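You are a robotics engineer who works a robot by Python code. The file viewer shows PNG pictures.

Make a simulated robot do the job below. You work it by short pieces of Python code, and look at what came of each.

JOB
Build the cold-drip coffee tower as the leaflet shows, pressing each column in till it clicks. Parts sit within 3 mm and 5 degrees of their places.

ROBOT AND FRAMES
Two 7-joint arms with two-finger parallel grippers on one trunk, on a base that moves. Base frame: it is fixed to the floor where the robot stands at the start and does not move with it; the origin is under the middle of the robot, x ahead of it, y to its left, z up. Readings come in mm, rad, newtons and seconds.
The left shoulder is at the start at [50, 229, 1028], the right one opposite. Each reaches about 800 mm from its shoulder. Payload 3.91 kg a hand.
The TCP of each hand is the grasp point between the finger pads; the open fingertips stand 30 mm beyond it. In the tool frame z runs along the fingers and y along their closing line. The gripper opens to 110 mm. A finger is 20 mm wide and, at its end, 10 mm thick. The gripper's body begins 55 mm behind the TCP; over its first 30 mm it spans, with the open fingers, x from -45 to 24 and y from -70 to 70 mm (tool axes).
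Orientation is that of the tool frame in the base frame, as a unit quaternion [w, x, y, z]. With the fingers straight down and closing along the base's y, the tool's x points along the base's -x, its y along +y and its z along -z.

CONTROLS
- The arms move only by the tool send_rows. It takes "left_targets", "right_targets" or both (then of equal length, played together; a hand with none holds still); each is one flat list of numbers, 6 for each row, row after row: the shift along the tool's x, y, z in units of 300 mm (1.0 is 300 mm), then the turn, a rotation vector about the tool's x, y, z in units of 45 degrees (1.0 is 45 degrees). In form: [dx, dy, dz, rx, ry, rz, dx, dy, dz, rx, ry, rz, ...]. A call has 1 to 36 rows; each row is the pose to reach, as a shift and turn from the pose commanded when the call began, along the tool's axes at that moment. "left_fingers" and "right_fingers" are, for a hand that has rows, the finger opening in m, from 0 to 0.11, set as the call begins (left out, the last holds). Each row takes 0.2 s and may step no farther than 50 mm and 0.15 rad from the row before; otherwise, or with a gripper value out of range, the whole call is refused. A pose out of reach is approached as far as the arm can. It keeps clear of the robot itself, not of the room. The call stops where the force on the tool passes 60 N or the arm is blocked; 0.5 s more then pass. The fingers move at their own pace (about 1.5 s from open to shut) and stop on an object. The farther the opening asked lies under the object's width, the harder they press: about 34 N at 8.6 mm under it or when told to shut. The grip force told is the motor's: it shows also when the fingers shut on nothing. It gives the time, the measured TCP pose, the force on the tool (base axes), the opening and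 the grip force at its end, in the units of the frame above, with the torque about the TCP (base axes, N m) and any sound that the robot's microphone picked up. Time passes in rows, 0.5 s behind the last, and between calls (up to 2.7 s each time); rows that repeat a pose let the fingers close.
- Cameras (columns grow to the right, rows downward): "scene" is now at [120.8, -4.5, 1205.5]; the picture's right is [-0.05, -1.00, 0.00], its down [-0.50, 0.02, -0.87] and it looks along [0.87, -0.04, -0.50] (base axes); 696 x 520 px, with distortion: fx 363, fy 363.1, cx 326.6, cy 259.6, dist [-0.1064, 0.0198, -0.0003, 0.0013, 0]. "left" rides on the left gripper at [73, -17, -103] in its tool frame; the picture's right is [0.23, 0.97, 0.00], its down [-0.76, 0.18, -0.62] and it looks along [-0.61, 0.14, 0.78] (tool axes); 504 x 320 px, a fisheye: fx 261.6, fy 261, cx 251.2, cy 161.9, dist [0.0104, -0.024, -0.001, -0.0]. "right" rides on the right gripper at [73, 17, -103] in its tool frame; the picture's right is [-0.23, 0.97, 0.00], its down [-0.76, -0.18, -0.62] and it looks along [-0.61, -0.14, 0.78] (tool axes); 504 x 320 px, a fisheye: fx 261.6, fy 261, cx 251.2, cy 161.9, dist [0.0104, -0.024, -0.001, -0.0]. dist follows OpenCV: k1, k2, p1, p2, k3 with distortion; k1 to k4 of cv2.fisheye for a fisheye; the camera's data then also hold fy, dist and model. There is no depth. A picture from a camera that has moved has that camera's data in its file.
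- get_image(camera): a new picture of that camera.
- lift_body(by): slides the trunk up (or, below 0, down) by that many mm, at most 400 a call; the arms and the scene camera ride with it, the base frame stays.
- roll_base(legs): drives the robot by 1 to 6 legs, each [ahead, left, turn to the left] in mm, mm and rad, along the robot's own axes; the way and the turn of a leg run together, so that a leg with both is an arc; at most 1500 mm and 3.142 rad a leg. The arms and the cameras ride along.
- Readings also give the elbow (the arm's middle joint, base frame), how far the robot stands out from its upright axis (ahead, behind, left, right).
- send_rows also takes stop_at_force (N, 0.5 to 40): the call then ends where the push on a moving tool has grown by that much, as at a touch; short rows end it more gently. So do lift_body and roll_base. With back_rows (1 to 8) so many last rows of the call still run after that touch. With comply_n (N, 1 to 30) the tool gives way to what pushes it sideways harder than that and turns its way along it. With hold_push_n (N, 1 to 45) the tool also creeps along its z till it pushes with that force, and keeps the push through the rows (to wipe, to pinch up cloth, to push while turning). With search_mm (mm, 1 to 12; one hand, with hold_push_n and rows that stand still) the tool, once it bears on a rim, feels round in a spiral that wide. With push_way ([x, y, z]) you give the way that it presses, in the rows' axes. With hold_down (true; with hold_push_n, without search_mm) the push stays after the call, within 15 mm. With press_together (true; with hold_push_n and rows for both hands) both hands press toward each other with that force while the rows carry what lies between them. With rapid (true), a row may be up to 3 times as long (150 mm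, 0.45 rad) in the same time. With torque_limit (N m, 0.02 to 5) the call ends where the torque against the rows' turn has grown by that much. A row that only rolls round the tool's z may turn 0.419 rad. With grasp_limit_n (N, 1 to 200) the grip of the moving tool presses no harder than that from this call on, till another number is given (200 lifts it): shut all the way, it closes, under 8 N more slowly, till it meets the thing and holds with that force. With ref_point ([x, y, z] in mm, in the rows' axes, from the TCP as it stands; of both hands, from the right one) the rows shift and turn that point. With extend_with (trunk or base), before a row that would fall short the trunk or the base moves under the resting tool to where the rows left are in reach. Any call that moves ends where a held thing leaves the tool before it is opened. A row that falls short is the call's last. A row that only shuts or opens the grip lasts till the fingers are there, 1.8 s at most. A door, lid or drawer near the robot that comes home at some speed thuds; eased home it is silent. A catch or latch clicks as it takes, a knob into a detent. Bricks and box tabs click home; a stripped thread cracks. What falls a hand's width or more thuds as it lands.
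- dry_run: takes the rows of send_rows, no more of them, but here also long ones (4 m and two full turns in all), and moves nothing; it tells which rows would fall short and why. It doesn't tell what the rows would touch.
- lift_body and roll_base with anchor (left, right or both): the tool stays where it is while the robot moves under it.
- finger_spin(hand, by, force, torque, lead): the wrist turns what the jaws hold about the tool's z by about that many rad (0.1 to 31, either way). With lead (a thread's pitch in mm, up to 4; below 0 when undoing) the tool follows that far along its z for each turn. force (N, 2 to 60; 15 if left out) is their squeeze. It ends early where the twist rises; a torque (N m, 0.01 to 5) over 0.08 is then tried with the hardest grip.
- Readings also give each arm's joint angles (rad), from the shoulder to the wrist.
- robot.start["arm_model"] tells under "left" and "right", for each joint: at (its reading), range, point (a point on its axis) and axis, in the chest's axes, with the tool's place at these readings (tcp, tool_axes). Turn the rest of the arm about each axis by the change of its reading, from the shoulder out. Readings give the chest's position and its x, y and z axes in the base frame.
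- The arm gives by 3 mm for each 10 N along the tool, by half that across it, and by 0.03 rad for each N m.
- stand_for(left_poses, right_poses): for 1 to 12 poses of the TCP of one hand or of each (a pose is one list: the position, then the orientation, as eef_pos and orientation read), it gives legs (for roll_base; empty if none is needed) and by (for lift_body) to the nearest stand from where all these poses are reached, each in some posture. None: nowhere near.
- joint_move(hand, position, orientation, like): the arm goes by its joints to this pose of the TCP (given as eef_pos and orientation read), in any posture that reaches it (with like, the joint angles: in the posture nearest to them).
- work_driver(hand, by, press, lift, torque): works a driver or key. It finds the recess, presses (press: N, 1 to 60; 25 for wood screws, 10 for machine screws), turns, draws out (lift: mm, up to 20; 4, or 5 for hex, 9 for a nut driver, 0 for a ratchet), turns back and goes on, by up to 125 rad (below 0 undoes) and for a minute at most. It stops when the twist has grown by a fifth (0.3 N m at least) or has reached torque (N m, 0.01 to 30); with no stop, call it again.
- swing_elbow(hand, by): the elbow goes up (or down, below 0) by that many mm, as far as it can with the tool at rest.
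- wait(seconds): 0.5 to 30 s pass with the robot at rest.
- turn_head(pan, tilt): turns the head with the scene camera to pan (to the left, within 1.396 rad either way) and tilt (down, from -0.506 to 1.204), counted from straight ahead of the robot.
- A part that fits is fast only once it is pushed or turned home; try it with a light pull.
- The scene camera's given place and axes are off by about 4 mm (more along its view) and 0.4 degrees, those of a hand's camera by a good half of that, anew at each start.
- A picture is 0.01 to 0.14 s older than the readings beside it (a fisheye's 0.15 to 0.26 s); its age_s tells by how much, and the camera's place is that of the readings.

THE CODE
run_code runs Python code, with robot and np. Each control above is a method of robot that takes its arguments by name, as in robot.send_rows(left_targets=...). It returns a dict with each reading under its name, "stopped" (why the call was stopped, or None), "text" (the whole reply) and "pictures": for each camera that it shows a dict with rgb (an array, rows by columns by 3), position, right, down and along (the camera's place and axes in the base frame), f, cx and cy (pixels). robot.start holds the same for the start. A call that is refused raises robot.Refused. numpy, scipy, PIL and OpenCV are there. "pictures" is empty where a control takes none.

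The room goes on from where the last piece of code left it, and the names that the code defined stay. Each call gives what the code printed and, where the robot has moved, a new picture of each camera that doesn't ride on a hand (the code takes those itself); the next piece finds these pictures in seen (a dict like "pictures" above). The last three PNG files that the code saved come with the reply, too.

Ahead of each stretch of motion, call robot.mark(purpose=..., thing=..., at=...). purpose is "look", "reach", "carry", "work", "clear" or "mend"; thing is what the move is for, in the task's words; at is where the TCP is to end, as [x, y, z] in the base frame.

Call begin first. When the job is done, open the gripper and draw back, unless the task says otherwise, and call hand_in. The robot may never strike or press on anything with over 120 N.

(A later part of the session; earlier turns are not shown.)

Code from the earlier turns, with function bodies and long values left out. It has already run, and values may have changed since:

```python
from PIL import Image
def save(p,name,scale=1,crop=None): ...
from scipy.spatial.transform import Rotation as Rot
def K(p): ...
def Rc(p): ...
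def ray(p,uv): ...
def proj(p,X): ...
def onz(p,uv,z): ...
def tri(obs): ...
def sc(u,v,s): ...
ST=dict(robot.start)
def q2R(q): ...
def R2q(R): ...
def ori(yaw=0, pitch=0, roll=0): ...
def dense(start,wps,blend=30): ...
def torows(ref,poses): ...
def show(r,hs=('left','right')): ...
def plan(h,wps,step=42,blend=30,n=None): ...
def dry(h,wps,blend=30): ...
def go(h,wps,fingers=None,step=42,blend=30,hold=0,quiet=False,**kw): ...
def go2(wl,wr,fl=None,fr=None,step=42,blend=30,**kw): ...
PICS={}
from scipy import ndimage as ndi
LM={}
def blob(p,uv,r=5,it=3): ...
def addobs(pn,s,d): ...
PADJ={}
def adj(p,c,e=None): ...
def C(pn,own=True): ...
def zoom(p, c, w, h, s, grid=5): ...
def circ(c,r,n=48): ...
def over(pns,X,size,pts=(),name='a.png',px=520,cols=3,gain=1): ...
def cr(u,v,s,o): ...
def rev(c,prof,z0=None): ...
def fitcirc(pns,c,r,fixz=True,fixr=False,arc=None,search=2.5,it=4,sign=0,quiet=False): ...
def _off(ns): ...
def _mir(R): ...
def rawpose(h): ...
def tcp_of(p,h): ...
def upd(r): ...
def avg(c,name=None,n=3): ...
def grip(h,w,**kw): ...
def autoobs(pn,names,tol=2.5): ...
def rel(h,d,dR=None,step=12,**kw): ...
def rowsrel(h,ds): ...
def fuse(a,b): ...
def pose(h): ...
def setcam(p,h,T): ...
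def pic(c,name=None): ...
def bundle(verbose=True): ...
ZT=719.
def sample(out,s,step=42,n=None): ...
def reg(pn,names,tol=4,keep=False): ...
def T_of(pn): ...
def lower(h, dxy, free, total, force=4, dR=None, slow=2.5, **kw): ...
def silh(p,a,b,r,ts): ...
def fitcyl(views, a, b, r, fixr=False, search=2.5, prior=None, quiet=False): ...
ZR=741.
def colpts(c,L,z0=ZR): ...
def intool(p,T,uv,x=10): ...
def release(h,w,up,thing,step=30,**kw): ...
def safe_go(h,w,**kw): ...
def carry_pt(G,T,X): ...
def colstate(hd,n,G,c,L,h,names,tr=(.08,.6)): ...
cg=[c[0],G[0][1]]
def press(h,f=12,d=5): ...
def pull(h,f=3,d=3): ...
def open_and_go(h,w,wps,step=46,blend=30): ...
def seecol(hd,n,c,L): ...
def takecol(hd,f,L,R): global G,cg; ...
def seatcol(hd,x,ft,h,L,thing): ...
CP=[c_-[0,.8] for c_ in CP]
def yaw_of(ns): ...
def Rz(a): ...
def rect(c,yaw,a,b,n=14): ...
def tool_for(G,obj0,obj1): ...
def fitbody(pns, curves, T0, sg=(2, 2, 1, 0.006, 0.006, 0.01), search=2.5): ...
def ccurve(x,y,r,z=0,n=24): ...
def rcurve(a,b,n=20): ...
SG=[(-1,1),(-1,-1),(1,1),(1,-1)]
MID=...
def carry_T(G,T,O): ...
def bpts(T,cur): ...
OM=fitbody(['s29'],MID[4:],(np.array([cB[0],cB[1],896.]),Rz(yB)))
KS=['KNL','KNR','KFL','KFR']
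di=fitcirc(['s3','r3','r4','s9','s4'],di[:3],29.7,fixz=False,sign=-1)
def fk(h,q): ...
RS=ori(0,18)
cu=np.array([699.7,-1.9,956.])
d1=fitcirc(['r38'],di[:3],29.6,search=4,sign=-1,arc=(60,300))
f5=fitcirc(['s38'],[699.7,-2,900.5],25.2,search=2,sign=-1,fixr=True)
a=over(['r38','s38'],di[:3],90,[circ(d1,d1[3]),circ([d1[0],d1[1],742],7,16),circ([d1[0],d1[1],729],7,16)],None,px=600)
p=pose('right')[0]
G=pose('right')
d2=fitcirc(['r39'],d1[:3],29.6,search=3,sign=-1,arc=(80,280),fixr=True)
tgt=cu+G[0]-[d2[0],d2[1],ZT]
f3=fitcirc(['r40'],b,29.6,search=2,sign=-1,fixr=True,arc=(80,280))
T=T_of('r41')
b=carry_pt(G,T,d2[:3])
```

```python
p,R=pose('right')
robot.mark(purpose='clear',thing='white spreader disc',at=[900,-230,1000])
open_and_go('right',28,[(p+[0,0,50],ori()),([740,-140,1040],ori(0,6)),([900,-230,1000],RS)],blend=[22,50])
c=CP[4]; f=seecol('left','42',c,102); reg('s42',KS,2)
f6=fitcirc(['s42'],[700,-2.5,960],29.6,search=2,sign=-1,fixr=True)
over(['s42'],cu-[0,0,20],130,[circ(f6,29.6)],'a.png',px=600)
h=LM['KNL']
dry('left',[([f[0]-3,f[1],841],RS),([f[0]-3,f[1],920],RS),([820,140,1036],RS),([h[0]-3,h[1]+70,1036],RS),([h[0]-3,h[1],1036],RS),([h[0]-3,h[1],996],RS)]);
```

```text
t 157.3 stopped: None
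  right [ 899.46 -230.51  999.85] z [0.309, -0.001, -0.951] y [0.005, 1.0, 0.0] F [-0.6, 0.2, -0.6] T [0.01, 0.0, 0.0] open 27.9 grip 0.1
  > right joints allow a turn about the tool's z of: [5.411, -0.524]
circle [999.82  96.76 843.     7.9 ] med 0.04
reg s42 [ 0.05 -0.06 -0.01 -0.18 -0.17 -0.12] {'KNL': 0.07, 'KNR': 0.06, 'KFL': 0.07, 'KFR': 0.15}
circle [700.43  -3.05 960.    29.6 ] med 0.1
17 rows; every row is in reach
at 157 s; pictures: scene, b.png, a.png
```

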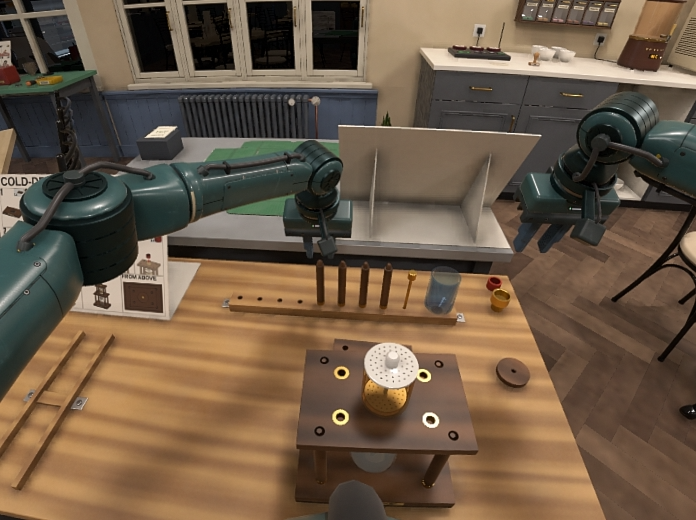

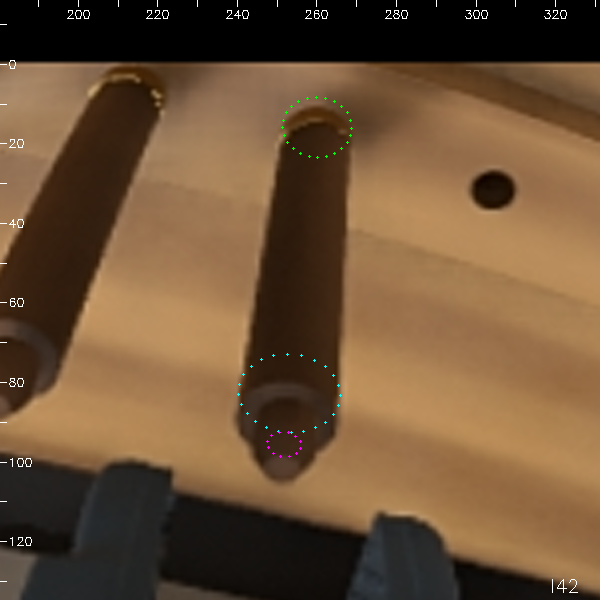

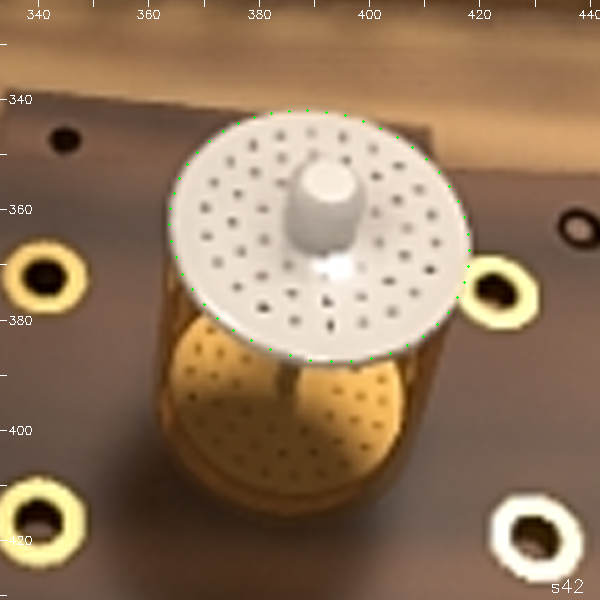

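```python
p=C('l42'); print(onz(p,(259.5,18.5),ZR), onz(p,blob(p,(304,31.5),7),ZR),CP[3],CP[4])
for L in(102,104,106): fitcirc(['l42'],onz(p,(252.5,89.8),ZR+L),7.9,fixr=True,search=1.5)
fitcirc(['l42','s9','l4'],[1002.5,97.3,846],7.9,fixr=True,fixz=False,search=1.5)
over(['l42','s9','l4'],[1002,97,810],140,colpts([1002.6,97],105),'b.png',px=600);
```

```text
[1002.61   96.94  741.  ] [1004.    141.23  741.  ] [1003.23  141.27] [1001.87   97.33]
circle [1005.42   97.49  843.      7.9 ] med 0.2
circle [1003.81   97.29  845.      7.9 ] med 0.18
circle [1002.12   97.07  847.      7.9 ] med 0.13
circle [1002.97   97.14  845.85    7.9 ] med 0.19
at 157 s; pictures: b.png
```

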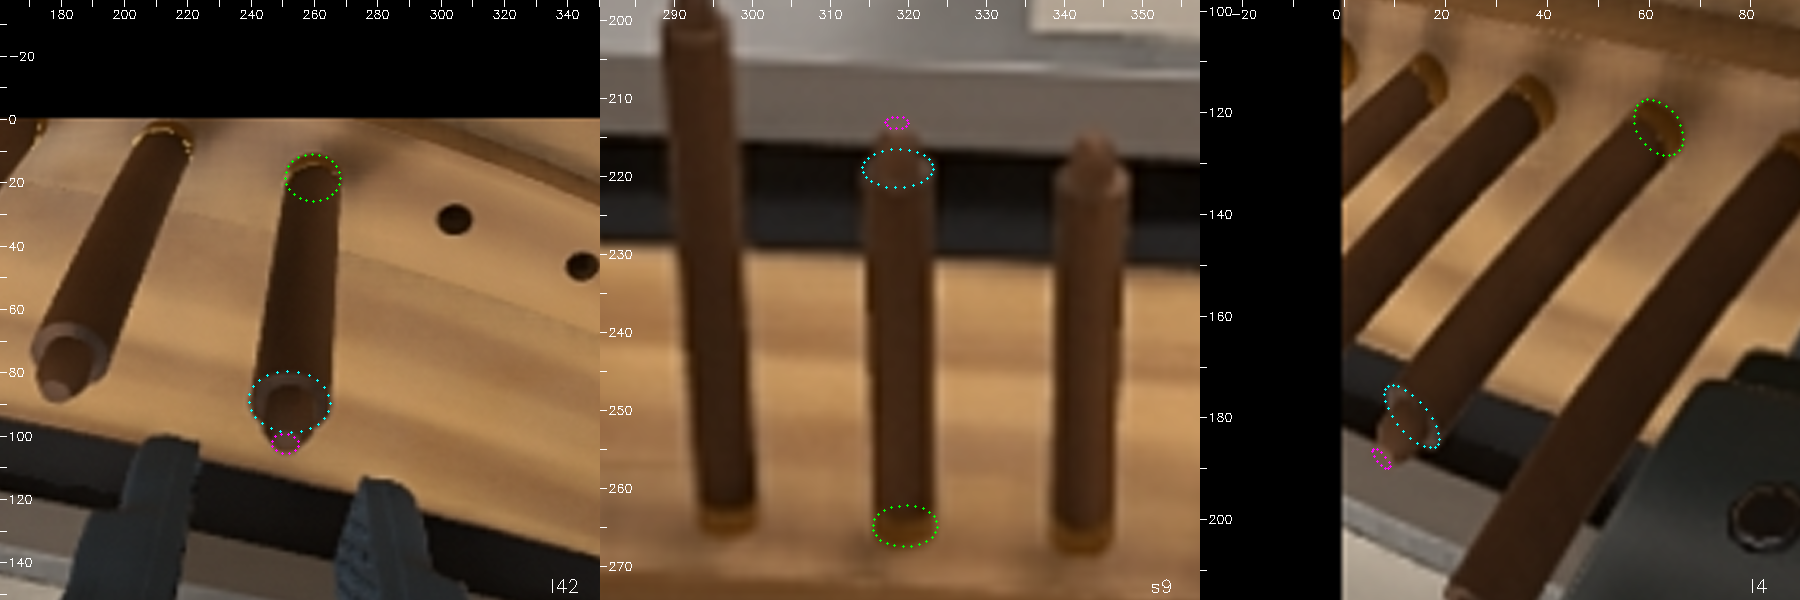

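```python
LS=105
def takecol(hd,f,L,R,dz=5,cross=12):
    global G,cg
    zt=R.as_matrix()[:,2]
    go(hd,[([f[0]-cross*zt[0],f[1]-cross*zt[1],ZR+L-dz],R)],step=22)
    grip(hd,0,grasp_limit_n=200)
    assert 12<ST[hd+'_opening']<17
    G=pose(hd); y=G[1].as_matrix()[:,1]; q=np.array([f[0],f[1],G[0][2]-10]); q-=y*((q-G[0])@y); cg=q[:2]
robot.mark(purpose='reach',thing='short column',at=[999,97,841])
takecol('left',[1002.6,97.1],LS,RS)
h=LM['KNL']; p=G[0]; o=p[:2]-cg; tg=np.r_[h[:2]+o,p[2]+h[2]-ZR]
robot.mark(purpose='carry',thing='short column',at=tg.tolist())
safe_go('left',[(p+[0,0,70],RS),([830,150,tg[2]+50],RS),(tg+[5,85,50],RS),(tg+[0,0,50],RS),(tg+[0,0,22],RS)],blend=[30,60,55,16],step=44)
x,ft,tp=colstate('left','43',G,cg,LS,h,KS[1:],tr=(.08,.6))
save(PICS['l43'],'l.png',2.5)
```

```text
t 158.9 stopped: None
  left [997.74  96.32 840.73] z [0.313, 0.003, -0.95] y [0.0, 1.0, 0.003] F [0.7, 0.3, 0.6] T [0.05, 0.01, -0.01] open 27.6 grip 0.1
  > left joints allow a turn about the tool's z of: [3.665, -2.094]
t 159.7 stopped: None
  left [998.19  96.59 840.36] z [0.306, 0.001, -0.952] y [-0.002, 1.0, 0.001] F [-0.4, -0.6, 0.7] T [0.01, 0.02, -0.02] open 14.8 grip 34.8
  > left joints allow a turn about the tool's z of: [3.665, -2.094]
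t 163.1 stopped: None
  left [ 663.65   52.01 1017.31] z [0.308, 0.0, -0.951] y [-0.0, 1.0, 0.0] F [0.1, -0.7, -0.6] T [0.01, 0.01, 0.01] open 14.8 grip 34.0
  > left joints allow a turn about the tool's z of: [4.887, -1.047]
reg s43 [ 0.01 -0.03  0.02 -0.14 -0.1  -0.03] {'KNR': 0.03, 'KFR': 0.02}
reg l43 [ 0.2  -0.93  1.46 -1.09 -1.18 -0.53] {'KNR': 0.11, 'KFR': 0.22}
model foot [668.67  50.78 919.53] top [ 668.33   50.96 1024.53] hole [669.33  50.45 896.37] gap 23.2
cyl foot [668.43  51.13] top [666.08  50.75] r 7.88 med 0.18
at 163 s; pictures: scene, a.png, l.png
```

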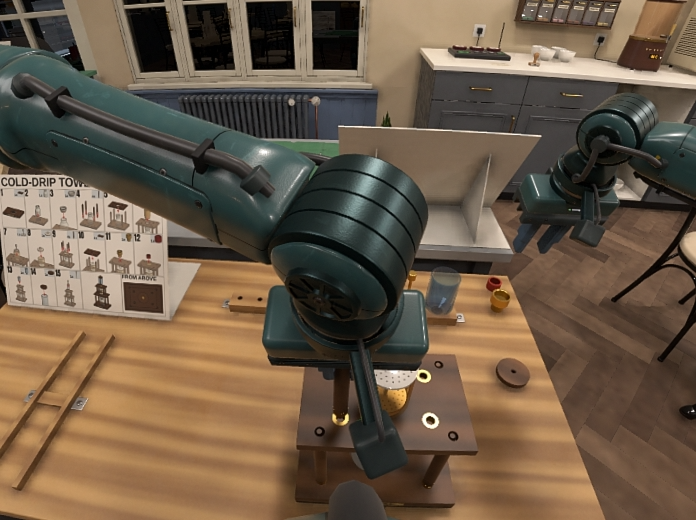

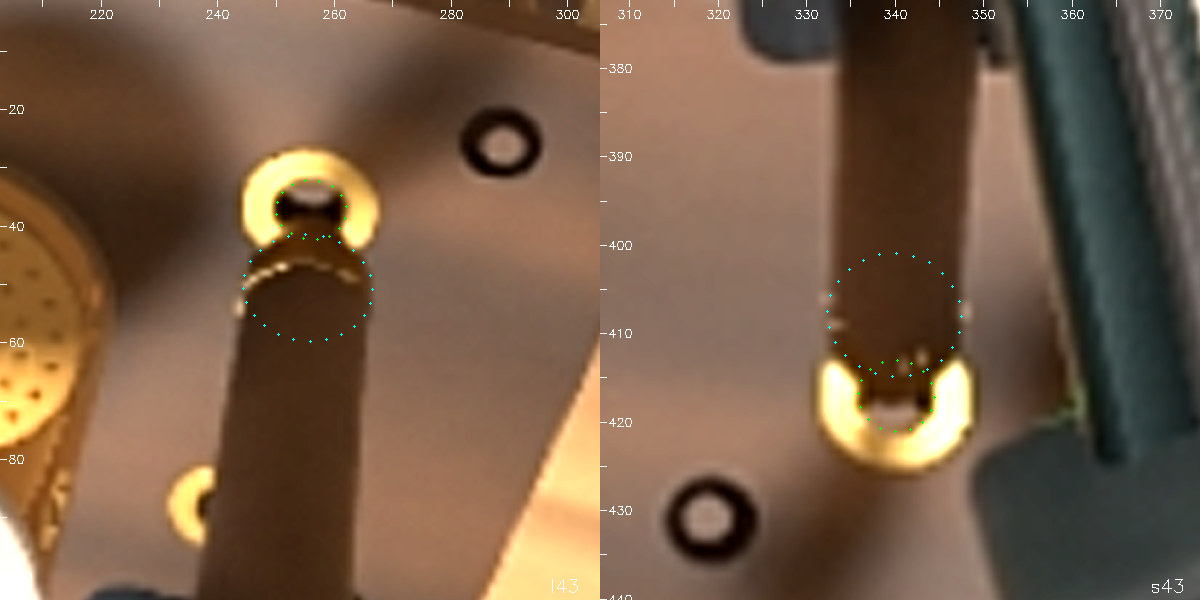

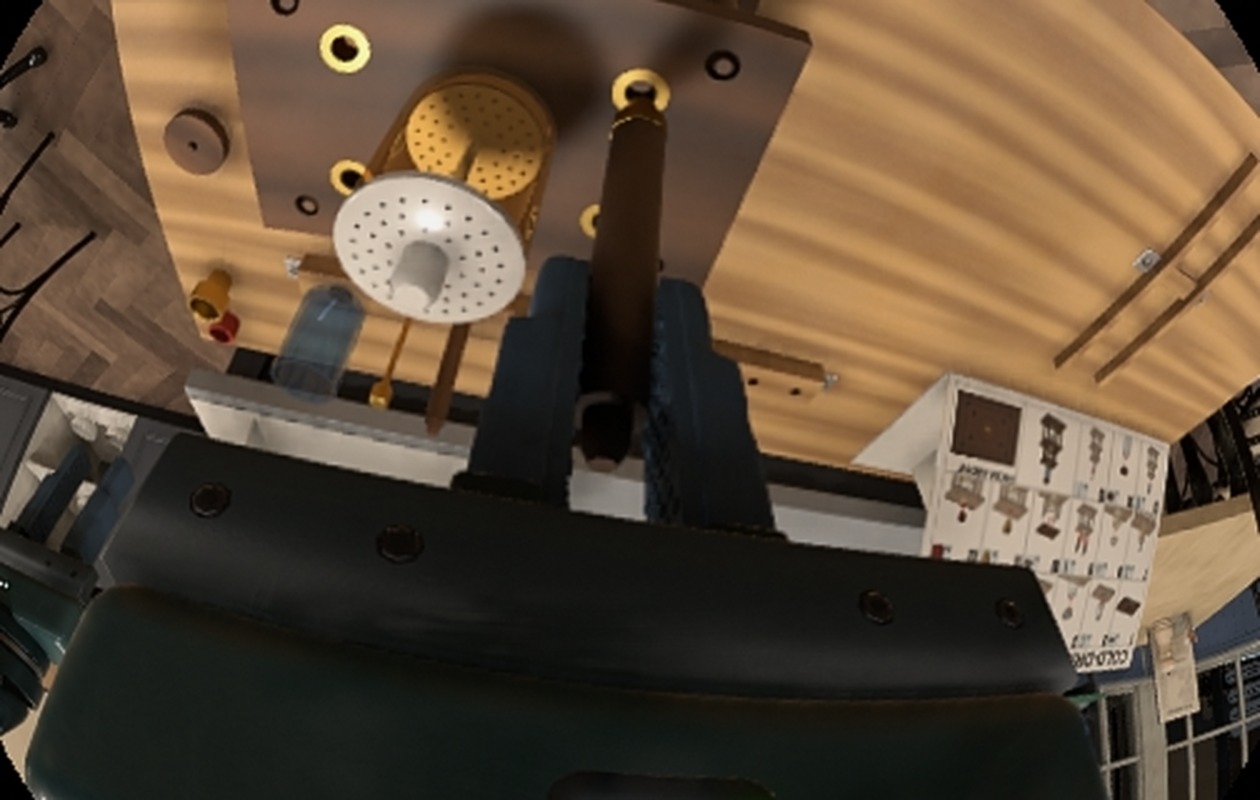

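```python
def seatcol(hd,x,ft,h,L,thing,pf=3,pd=3):
    foot=(x[:2]*2+ft[:2])/3; top=x[2:4]; ax=np.r_[x[2:4]-x[:2],L]; ax/=np.linalg.norm(ax)
    dR=Rot.from_rotvec(np.cross(ax,[0,0,1])*.6); d=h[:2]-(foot*.6+top*.4); gap=ft[2]-h[2]
    robot.mark(purpose='work',thing=thing,at=(pose(hd)[0]+[d[0],d[1],-gap]).tolist())
    r=lower(hd,d,gap-13,gap+5,10,dR=dR,slow=3)
    if 'snap' in r['text'] or 'click' in r['text']:
        avg(hd,hd[0]+'pre'); z1=pose(hd)[0][2]; r=pull(hd,pf,pd); return bool(r['stopped']) and pose(hd)[0][2]-z1<1.2
    return False
x=np.array([668.6,51,668.0,50.9,7.85])
ok=seatcol('left',x,ft,h,LS,'short column',1.5,1.8); print(ok)
x,ft,tp=colstate('left','44',G,cg,LS,h,KS[1:],tr=(.08,.6))
```

```text
t 165.5 stopped: stopped in row 9 (left hand): the force on the tool changed by as much as was asked; the commanded pose now lies on the row's line, as far along as the tool got
  left [665.84  50.75 996.58] z [0.309, 0.001, -0.951] y [0.0, 1.0, 0.001] F [0.6, 0.4, 1.4] T [-0.01, -0.04, 0.02] open 14.8 grip 33.6
  > left joints allow a turn about the tool's z of: [4.887, -1.047]
  > heard: snap
  > stopped in row 9 (left hand): the force on the tool changed by as much as was asked; the commanded pose now lies on the row's line, as far along as the tool got
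  moved [  2.2   -1.26 -20.72]
t 166.5 stopped: stopped in row 2 (left hand): the force on the tool changed by as much as was asked; the commanded pose now lies on the row's line, as far along as the tool got
  left [665.93  51.45 995.64] z [0.308, 0.001, -0.952] y [-0.001, 1.0, 0.0] F [0.1, -0.4, -0.2] T [-0.05, 0.0, -0.01] open 14.8 grip 34.2
  > left joints allow a turn about the tool's z of: [4.887, -1.047]
  > stopped in row 2 (left hand): the force on the tool changed by as much as was asked; the commanded pose now lies on the row's line, as far along as the tool got
  rose -0.95
True
reg s44 [ 0.03 -0.12  0.04 -0.59 -0.19 -0.21] {'KNR': 0.09, 'KFR': 0.04}
reg l44 [-0.26 -0.51  0.46 -0.56 -0.13 -0.07] {'KNR': 0.14, 'KFR': 0.12}
model foot [670.28  50.81 896.76] top [ 670.08   50.9  1001.76] hole [669.33  50.45 896.37] gap 0.4
cyl foot [669.07  50.92] top [667.01  50.52] r 7.84 med 0.19
at 167 s; pictures: scene, a.png
```

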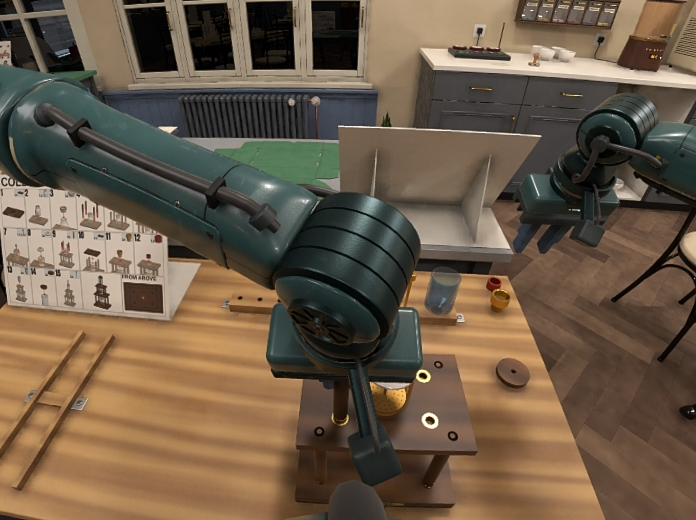

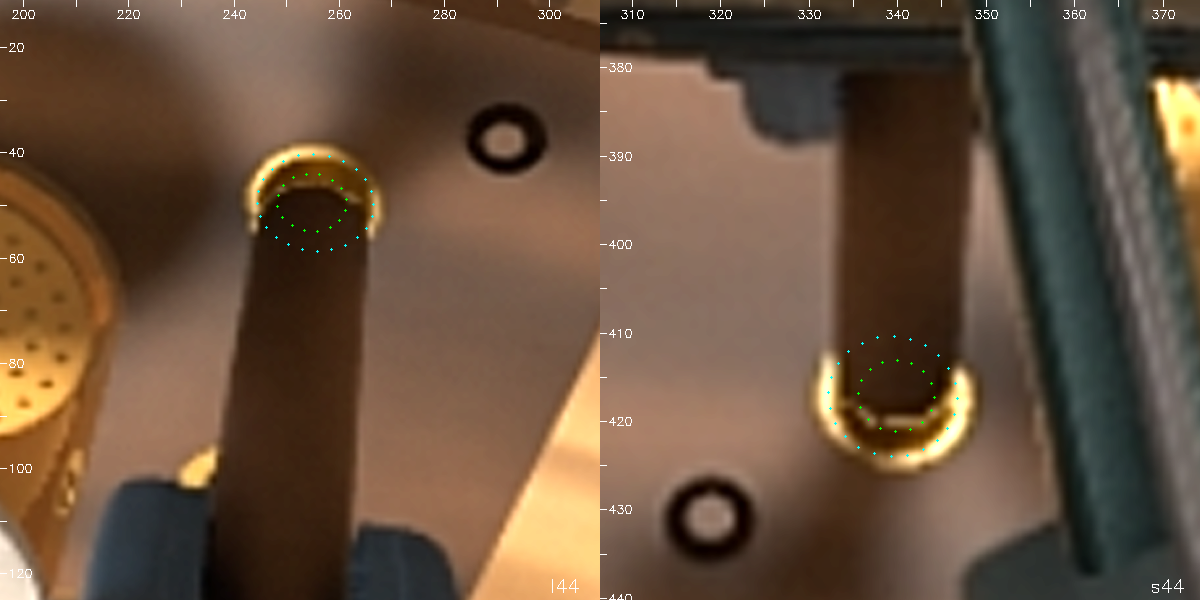

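```python
def gridxy(pn,ptsfn,c,rng=4,st=.5):
    p=C(pn); im=ndi.gaussian_filter(p['rgb'].astype(float),(.6,.6,0)); g=np.sqrt((np.gradient(im,axis=0)**2+np.gradient(im,axis=1)**2).sum(-1)); g=np.sqrt(g)
    best=(-1,None)
    for dx in np.arange(-rng,rng+.01,st):
        for dy in np.arange(-rng,rng+.01,st):
            u=proj(p,ptsfn(p,c[0]+dx,c[1]+dy)); s=ndi.map_coordinates(g,[u[:,1],u[:,0]],order=1).mean()
            if s>best[0]: best=(s,np.array([c[0]+dx,c[1]+dy]))
    return best[1]
def seecol(hd,n,c,L):
    a=hd[0]+n; avg(hd,a); avg('scene','s'+n)
    fn=lambda p,x,y:np.vstack([circ([x,y,ZR+L],7.9,32),silh(p,[x,y,ZR],[x,y,ZR+L],7.9,np.linspace(.1,.9,10))[0],circ([x,y,ZR],8.2,32)[10:23],circ([x,y,ZR+L+10.5],2.9,12)])
    f=gridxy(a,fn,c,5); print('column at',f,'expected',c)
    over([a],[c[0],c[1],ZR+L-30],110,colpts(f,L),'b.png',px=600); return f
c=CP[5]; p,R=pose('left')
robot.mark(purpose='reach',thing='short column',at=[c[0]-4,c[1],841])
open_and_go('left',27,[([p[0],p[1],1078],RS),([900,c[1],1060],RS),([c[0]-3.7,c[1],960],RS),([c[0]-3.7,c[1],897],RS)],blend=[25,50,25])
f=seecol('left','45',c,LS); assert np.linalg.norm(f[:2]-c)<3
PADJ['s45']=PADJ['s42']; OM2=fitbody(['s45'],MID[5:8]+MID[9:12]+MID[13:],OM)
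takecol('left',f,LS,RS)
h=LM['KFL']; p=G[0]; o=p[:2]-cg; tg=np.r_[h[:2]+o,p[2]+h[2]-ZR]
robot.mark(purpose='carry',thing='short column',at=tg.tolist())
safe_go('left',[(p+[0,0,70],RS),([850,70,tg[2]+50],RS),(tg+[0,0,50],RS),(tg+[0,0,22],RS)],blend=[30,50,16],step=44)
x,ft,tp=colstate('left','46',G,cg,LS,h,['KNR','KFR'],tr=(.08,.6))
```

```text
t 170.3 stopped: None
  left [995.76  51.26 898.01] z [0.308, 0.001, -0.951] y [0.0, 1.0, 0.001] F [0.6, -0.1, 0.4] T [-0.02, -0.02, -0.01] open 26.7 grip 0.1
  > left joints allow a turn about the tool's z of: [3.84, -2.094]
column at [999.51  52.89] expected [1000.51   53.39]
body [699.22  -1.04 896.5 ] rpy [ 0.19 -0.    0.03] shift [-0.2   0.46  0.2 ] med 0.11
t 172.0 stopped: None
  left [996.88  54.45 841.79] z [0.309, 0.0, -0.951] y [-0.0, 1.0, 0.0] F [0.5, -0.2, -0.6] T [-0.03, -0.03, 0.04] open 26.7 grip 0.0
  > left joints allow a turn about the tool's z of: [3.665, -2.094]
t 172.8 stopped: None
  left [996.87  54.16 841.78] z [0.307, -0.0, -0.952] y [-0.0, 1.0, -0.0] F [0.5, -0.6, -1.2] T [-0.02, 0.0, 0.01] open 14.7 grip 34.1
  > left joints allow a turn about the tool's z of: [3.665, -2.094]
t 175.6 stopped: None
  left [ 725.24   50.64 1017.  ] z [0.312, -0.008, -0.95] y [0.001, 1.0, -0.008] F [0.5, 0.5, -0.2] T [0.0, 0.0, -0.02] open 14.7 grip 33.9
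  > left joints allow a turn about the tool's z of: [4.712, -1.222]
reg s46 [-0.01 -0.1   0.04 -0.51 -0.08 -0.18] {'KNR': 0.11, 'KFR': 0.07}
no landmarks
model foot [728.42  49.82 916.24] top [ 727.86   50.67 1021.24] hole [729.33  50.55 896.39] gap 19.9
cyl foot [727.15  49.51] top [725.89  50.34] r 7.76 med 0.2
at 176 s; pictures: scene, b.png, a.png
```

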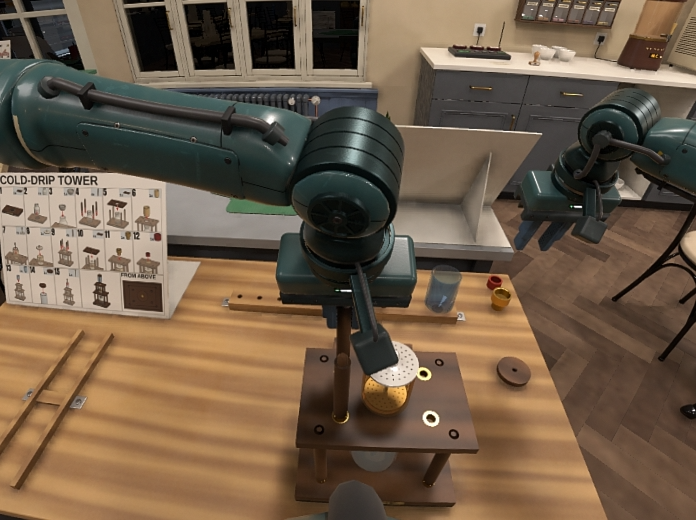

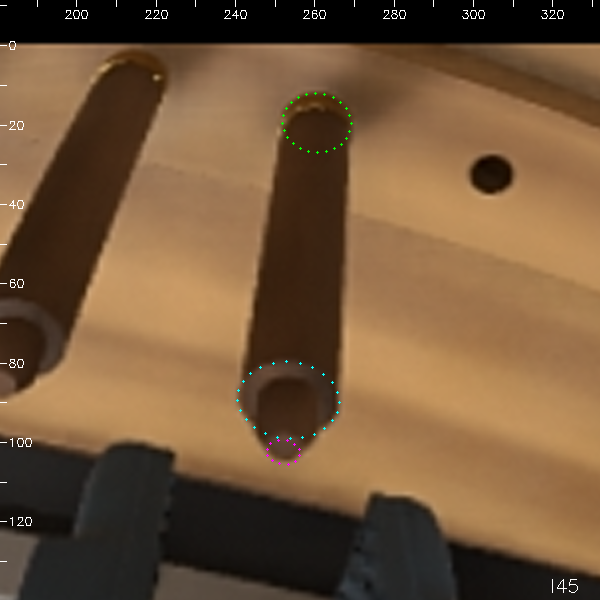

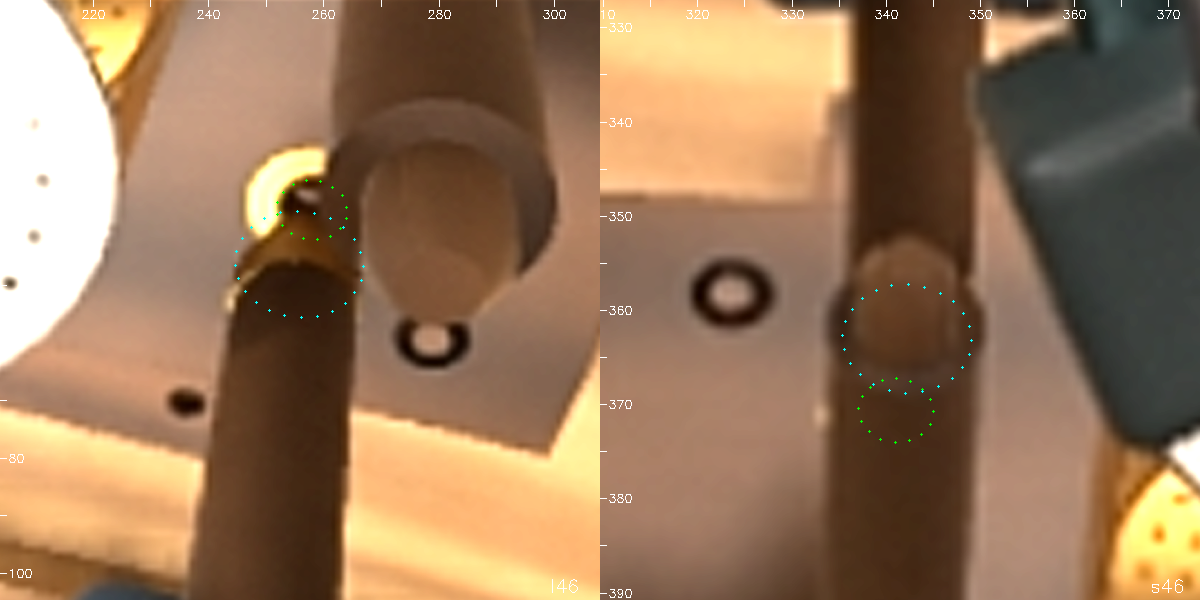

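```python
x=np.array([729.5,49.7,728.7,50.5,7.85]); ft[:2]=x[:2]
ok=seatcol('left',x,ft,h+[-.1,.3,0],LS,'short column',2.2,2.1); print(ok)
x,ft,tp=colstate('left','47',G,cg,LS,h,['KNR','KFR'],tr=(.08,.6))
```

```text
t 177.4 stopped: None
  left [726.06  52.52 995.18] z [0.316, 0.001, -0.949] y [-0.0, 1.0, 0.001] F [2.3, 0.5, 8.0] T [0.07, 0.08, 0.01] open 14.7 grip 33.6
  > left joints allow a turn about the tool's z of: [4.712, -1.222]
  > heard: snap
  moved [  0.82   1.88 -21.81]
t 178.2 stopped: None
  left [726.23  52.79 995.18] z [0.315, -0.001, -0.949] y [0.0, 1.0, -0.001] F [0.5, -1.7, 4.8] T [-0.05, -0.01, 0.0] open 14.7 grip 34.3
  > left joints allow a turn about the tool's z of: [4.712, -1.222]
  rose -0.01
False
reg s47 [ 0.03 -0.16  0.04 -0.8  -0.19 -0.34] {'KNR': 0.12, 'KFR': 0.09}
no landmarks
model foot [729.73  52.73 894.43] top [728.84  52.79 999.43] hole [729.33  50.55 896.39] gap -2.0
cyl foot [731.07  52.37] top [714.84  50.58] r 7.26 med 0.29
at 178 s; pictures: scene, a.png
```

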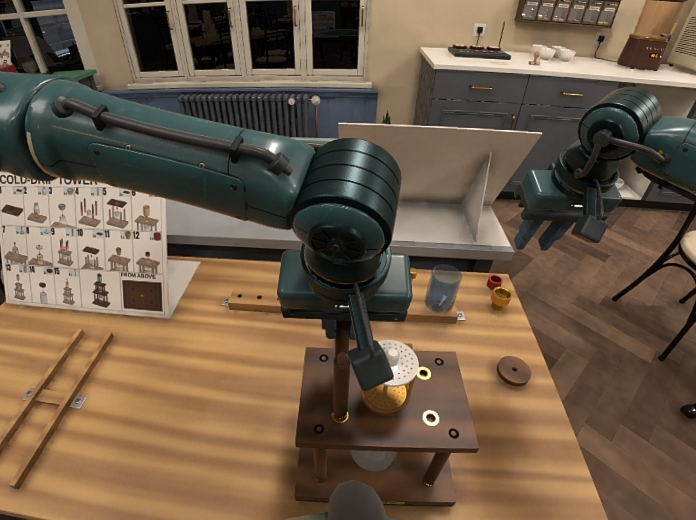

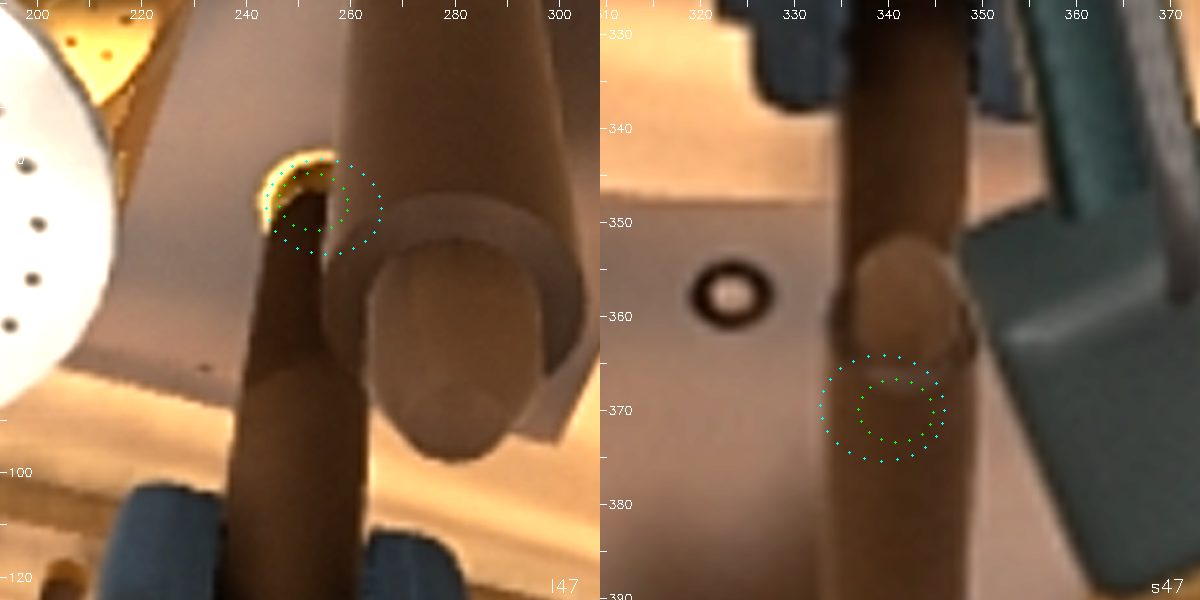

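```python
r=upd(robot.send_rows(left_targets=rowsrel('left',[[0,0,z] for z in(1.5,2.6,3.4,4.1,4.8,5.5)]),stop_at_force=1.5)); show(r,'left')
avg('left','l48'); print(np.abs(PICS['l48']['rgb'].astype(float)-PICS['l47']['rgb'])[10:100,200:310].mean())
over(['l47','l48'],h+[0,0,25],80,[],'a.png',px=600,gain=1.6);
```

```text
t 179.1 stopped: stopped in row 2 (left hand): the force on the tool changed by as much as was asked; the commanded pose now lies on the row's line, as far along as the tool got
  left [726.02  52.24 994.83] z [0.314, 0.001, -0.949] y [-0.0, 1.0, 0.001] F [0.1, -0.2, -0.4] T [-0.03, 0.01, -0.01] open 14.7 grip 33.7
  > left joints allow a turn about the tool's z of: [4.712, -1.222]
  > stopped in row 2 (left hand): the force on the tool changed by as much as was asked; the commanded pose now lies on the row's line, as far along as the tool got
3.3055218855218853
at 179 s; pictures: scene, a.png
```

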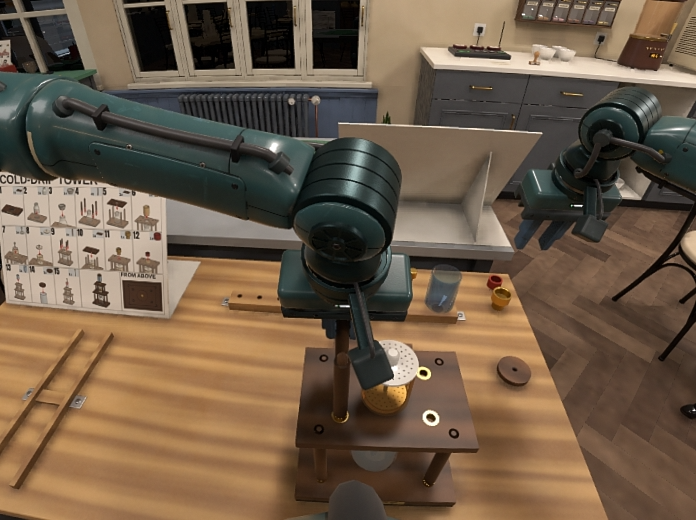

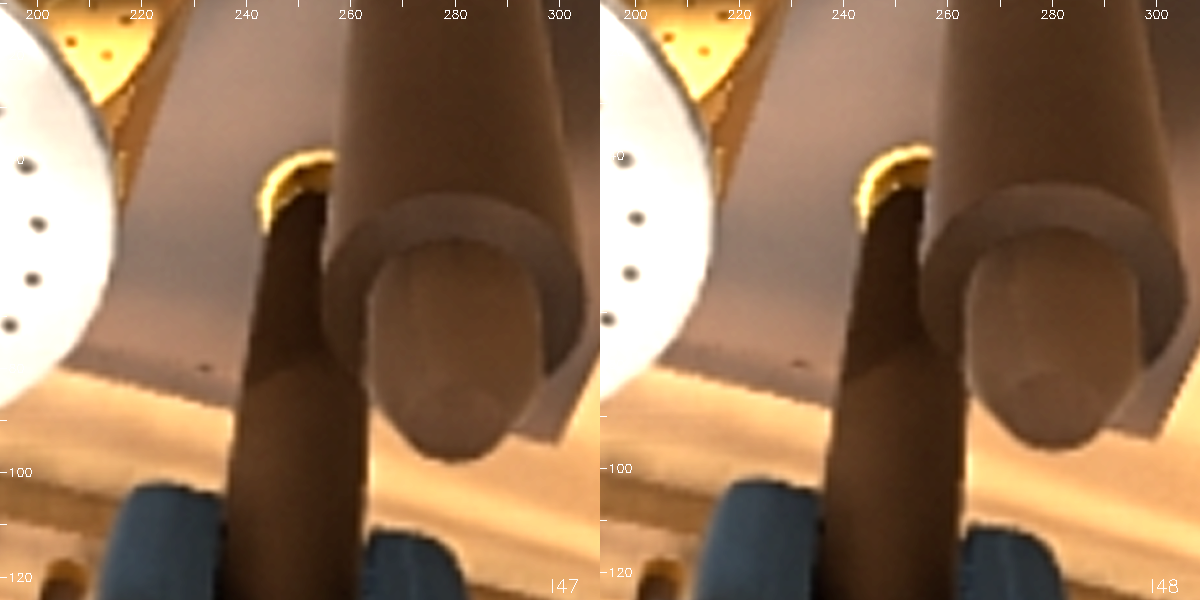

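```python
release('left',27,72,'short column',step=34)
c=CP[7]
wl=[([715,110,1075],ori(-25,32)),([712,240,1070],ori(-90,70))]
wr=[([c[0]-20,c[1]-15,960],RS),([c[0]-3.7,c[1],930],RS),([c[0]-3.7,c[1],897],RS)]
a=dry('left',wl); b=dry('right',wr+[([c[0]-3.7,c[1],841],RS),([CP[6][0]-3.7,CP[6][1],841],RS)])
if 'every row is in reach' in a['text'] and 'every row is in reach' in b['text']:
    robot.mark(purpose='reach',thing='short column',at=[c[0]-4,c[1],841])
    go2(wl,wr,fl=90,fr=27,step=44)
    f=seecol('right','49',c,LS); avg('left','l49'); save(PICS['l49'],'l.png',2.5)
    PADJ['s49']=PADJ['s42']; OM2=fitbody(['s49'],[MID[i] for i in(5,7,9,11,13)],OM)
```

```text
t 181.2 stopped: None
  left [ 726.16   52.13 1067.22] z [0.313, -0.001, -0.95] y [0.002, 1.0, -0.0] F [0.7, -0.1, -0.2] T [-0.03, -0.01, -0.03] open 26.7 grip 0.1
  > left joints allow a turn about the tool's z of: [4.538, -1.396]
18 rows; every row is in reach
13 rows; every row is in reach
t 185.1 stopped: None
  left [ 712.33  239.95 1071.99] z [0.001, -0.939, -0.343] y [1.0, 0.003, -0.004] F [0.7, -0.8, -0.3] T [0.05, 0.0, 0.02] open 90.0 grip 0.1
  right [993.26 -34.86 898.17] z [0.311, -0.001, -0.951] y [0.005, 1.0, 0.001] F [-0.4, -0.8, 0.0] T [0.0, -0.01, 0.04] open 27.9 grip 0.0
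  > left joints allow a turn about the tool's z of: [1.745, -4.363]
  > right joints allow a turn about the tool's z of: [5.585, -0.698]
column at [997.8 -35. ] expected [997.8 -34.5]
body [699.29  -0.74 896.29] rpy [0.13 0.12 0.17] shift [-0.13  0.75 -0.01] med 0.1
at 185 s; pictures: scene, b.png, l.png
```

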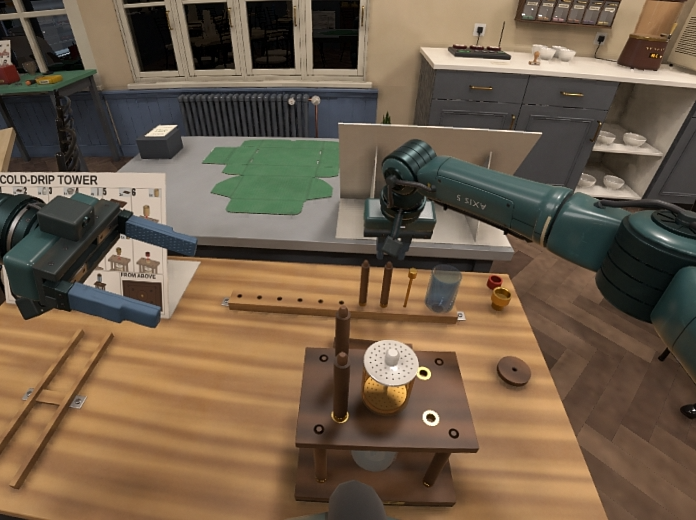

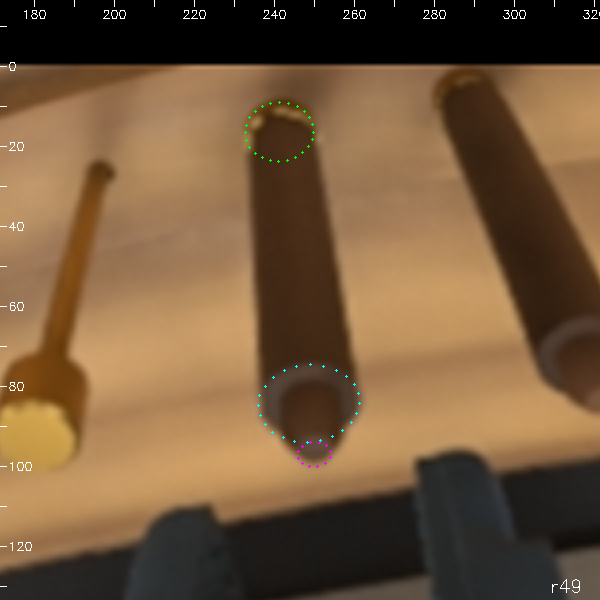

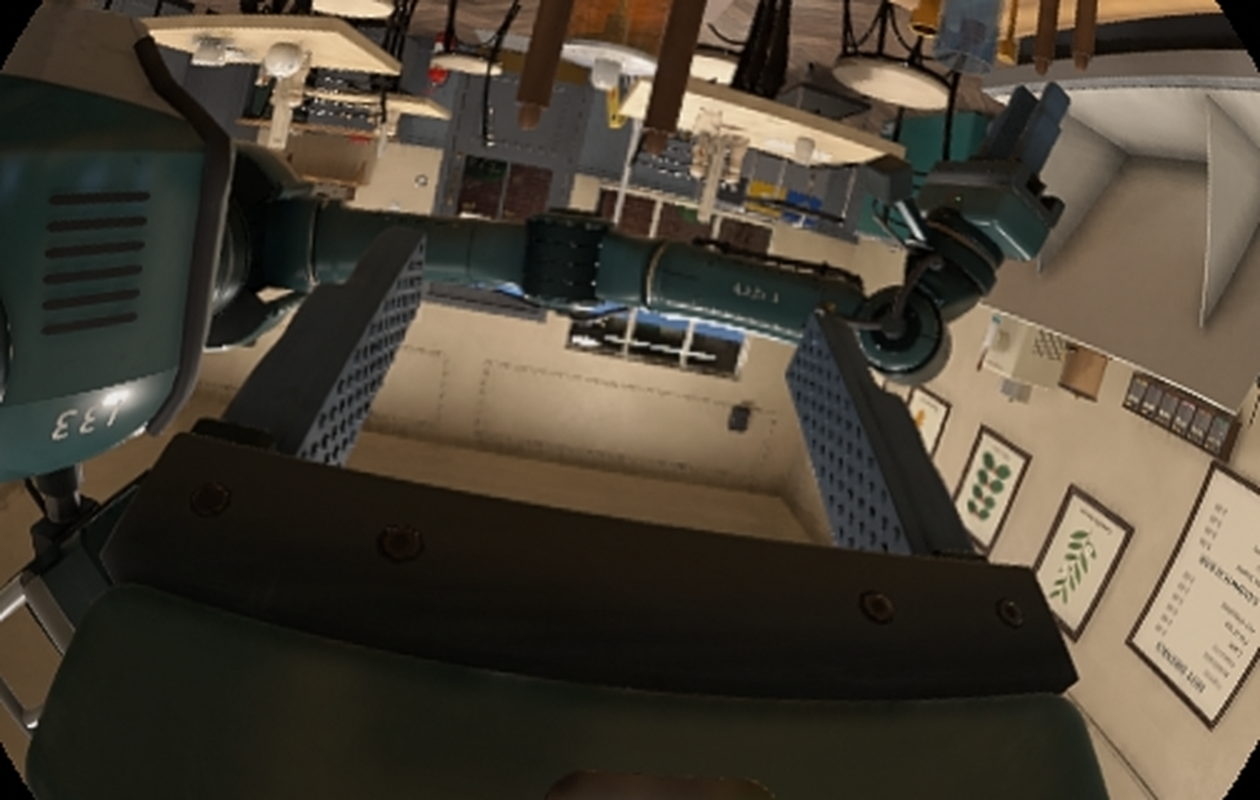

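```python
def setK(c,yaw):
    for nm,(a,b) in zip(['NL','NR','FL','FR'],SG): LM['K'+nm]=np.array(c)+Rz(yaw).apply([30*a,52*b,0])
setK([699.3,-0.85,896.3],.12)
takecol('right',f,LS,RS)
h=LM['KNR']; p=G[0]; o=p[:2]-cg; tg=np.r_[h[:2]+o,p[2]+h[2]-ZR]
robot.mark(purpose='carry',thing='short column',at=tg.tolist())
safe_go('right',[(p+[0,0,70],RS),([830,-120,tg[2]+50],RS),(tg+[5,-85,50],RS),(tg+[0,0,50],RS),(tg+[0,0,22],RS)],blend=[30,60,55,16],step=44)
x,ft,tp=colstate('right','50',G,cg,LS,h,['KFR'],tr=(.08,.6))
save(PICS['r50'],'r.png',2.5)
```

```text
t 186.7 stopped: None
  right [994.84 -35.12 840.46] z [0.31, 0.001, -0.951] y [-0.002, 1.0, 0.001] F [0.8, -0.1, -0.6] T [0.0, 0.01, -0.01] open 27.9 grip 0.1
  > right joints allow a turn about the tool's z of: [5.585, -0.698]
t 187.2 stopped: None
  right [994.99 -34.81 840.44] z [0.31, 0.002, -0.951] y [-0.003, 1.0, 0.001] F [-0.1, 0.0, 0.4] T [0.01, 0.01, -0.02] open 14.8 grip 33.7
  > right joints allow a turn about the tool's z of: [5.585, -0.698]
t 190.7 stopped: None
  right [ 667.19  -52.76 1018.33] z [0.307, 0.001, -0.952] y [-0.002, 1.0, 0.0] F [-0.1, 0.3, 0.1] T [0.01, 0.02, 0.02] open 14.8 grip 33.8
  > right joints allow a turn about the tool's z of: [4.363, -1.571]
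reg s50 [-0.02 -0.03 -0.   -0.12  0.08 -0.1 ] {'KFR': 0.02}
no landmarks
model foot [669.73 -52.86 918.88] top [ 670.02  -52.74 1023.88] hole [669.41 -52.91 896.3 ] gap 22.6
cyl foot [666.6  -52.81] top [667.11 -52.82] r 7.65 med 0.2
at 191 s; pictures: scene, a.png, r.png
```

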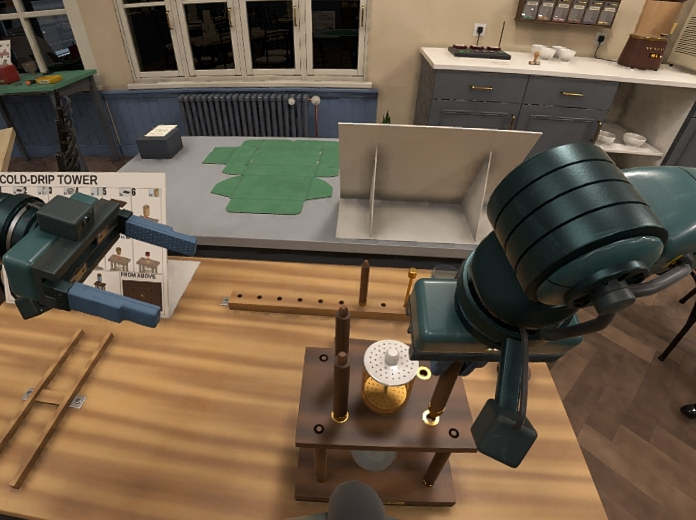

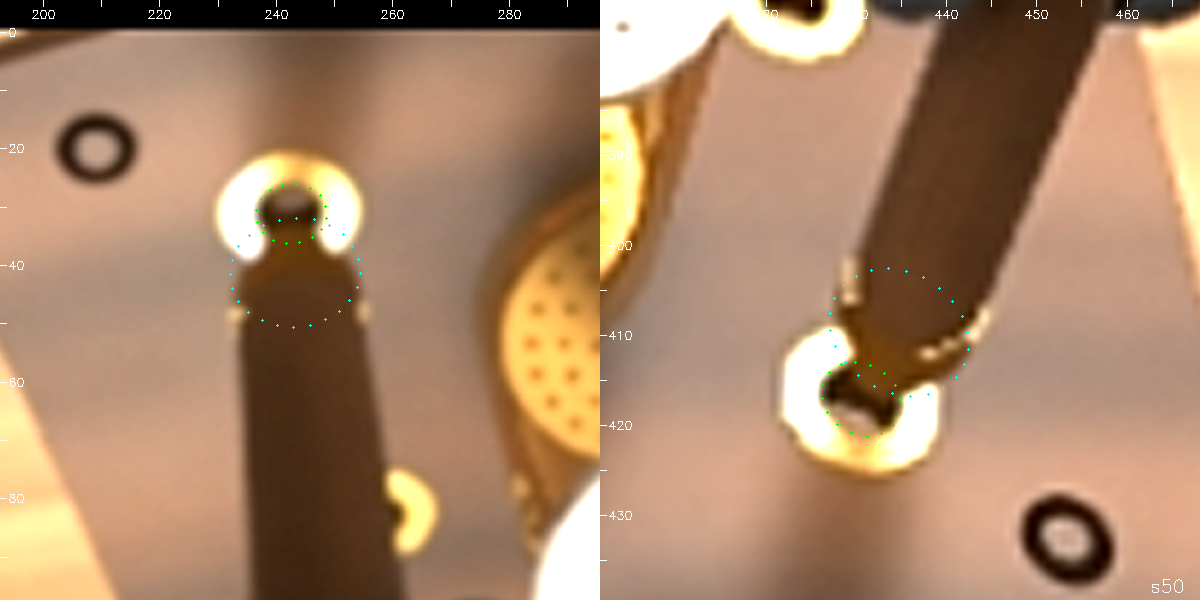

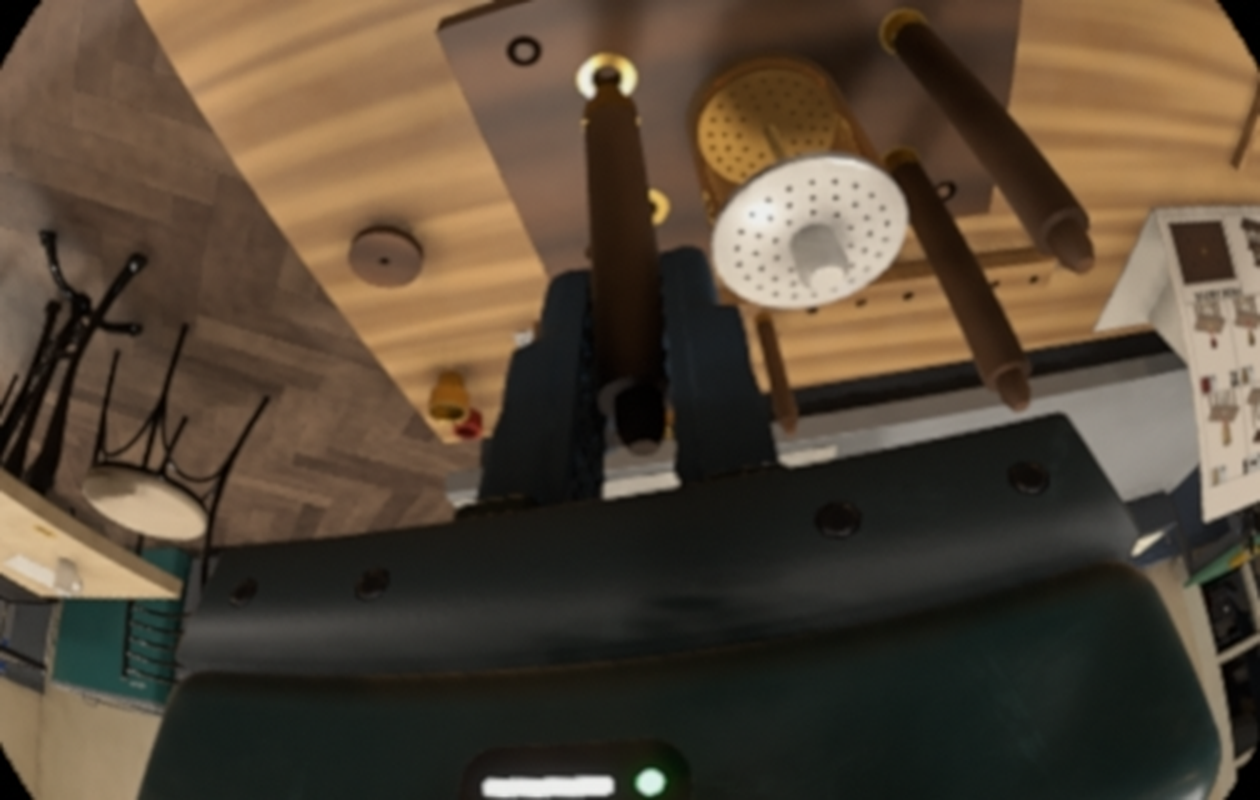

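```python
def seatcol(hd,x,ft,h,L,thing,pf=1.8):
    foot=(x[:2]*2+ft[:2])/3; top=x[2:4]; ax=np.r_[x[2:4]-x[:2],L]; ax/=np.linalg.norm(ax)
    dR=Rot.from_rotvec(np.cross(ax,[0,0,1])*.6); d=h[:2]-(foot*.6+top*.4); gap=ft[2]-h[2]
    robot.mark(purpose='work',thing=thing,at=(pose(hd)[0]+[d[0],d[1],-gap]).tolist())
    r=lower(hd,d,gap-13,gap+7,9,dR=dR,slow=3)
    if 'snap' in r['text'] or 'click' in r['text']:
        z1=pose(hd)[0][2]; r=pull(hd,pf,2.4+max(0,ST[hd+'_force'][2]-1)*.5); return bool(r['stopped']) and pose(hd)[0][2]-z1<1.2
    return False
x=np.r_[ft[:2],tp[:2],7.85]
ok=seatcol('right',x,ft,h,LS,'short column'); print(ok)
x,ft,tp=colstate('right','51',G,cg,LS,h,['KFR'],tr=(.08,.6))
```

```text
t 192.5 stopped: stopped in row 7 (right hand): the force on the tool changed by as much as was asked; the commanded pose now lies on the row's line, as far along as the tool got
  right [ 666.63  -53.6  1006.79] z [0.307, 0.001, -0.952] y [-0.003, 1.0, 0.0] F [-0.5, 0.4, 1.0] T [-0.02, -0.02, 0.02] open 14.8 grip 33.6
  > right joints allow a turn about the tool's z of: [4.363, -1.571]
  > stopped in row 7 (right hand): the force on the tool changed by as much as was asked; the commanded pose now lies on the row's line, as far along as the tool got
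  moved [ -0.56  -0.84 -11.54]
False
no landmarks
no landmarks
model foot [669.13 -53.68 907.34] top [ 669.46  -53.58 1012.34] hole [669.41 -52.91 896.3 ] gap 11.0
cyl foot [669.51 -54.13] top [669.58 -54.12] r 7.87 med 0.1
at 193 s; pictures: scene, a.png
```

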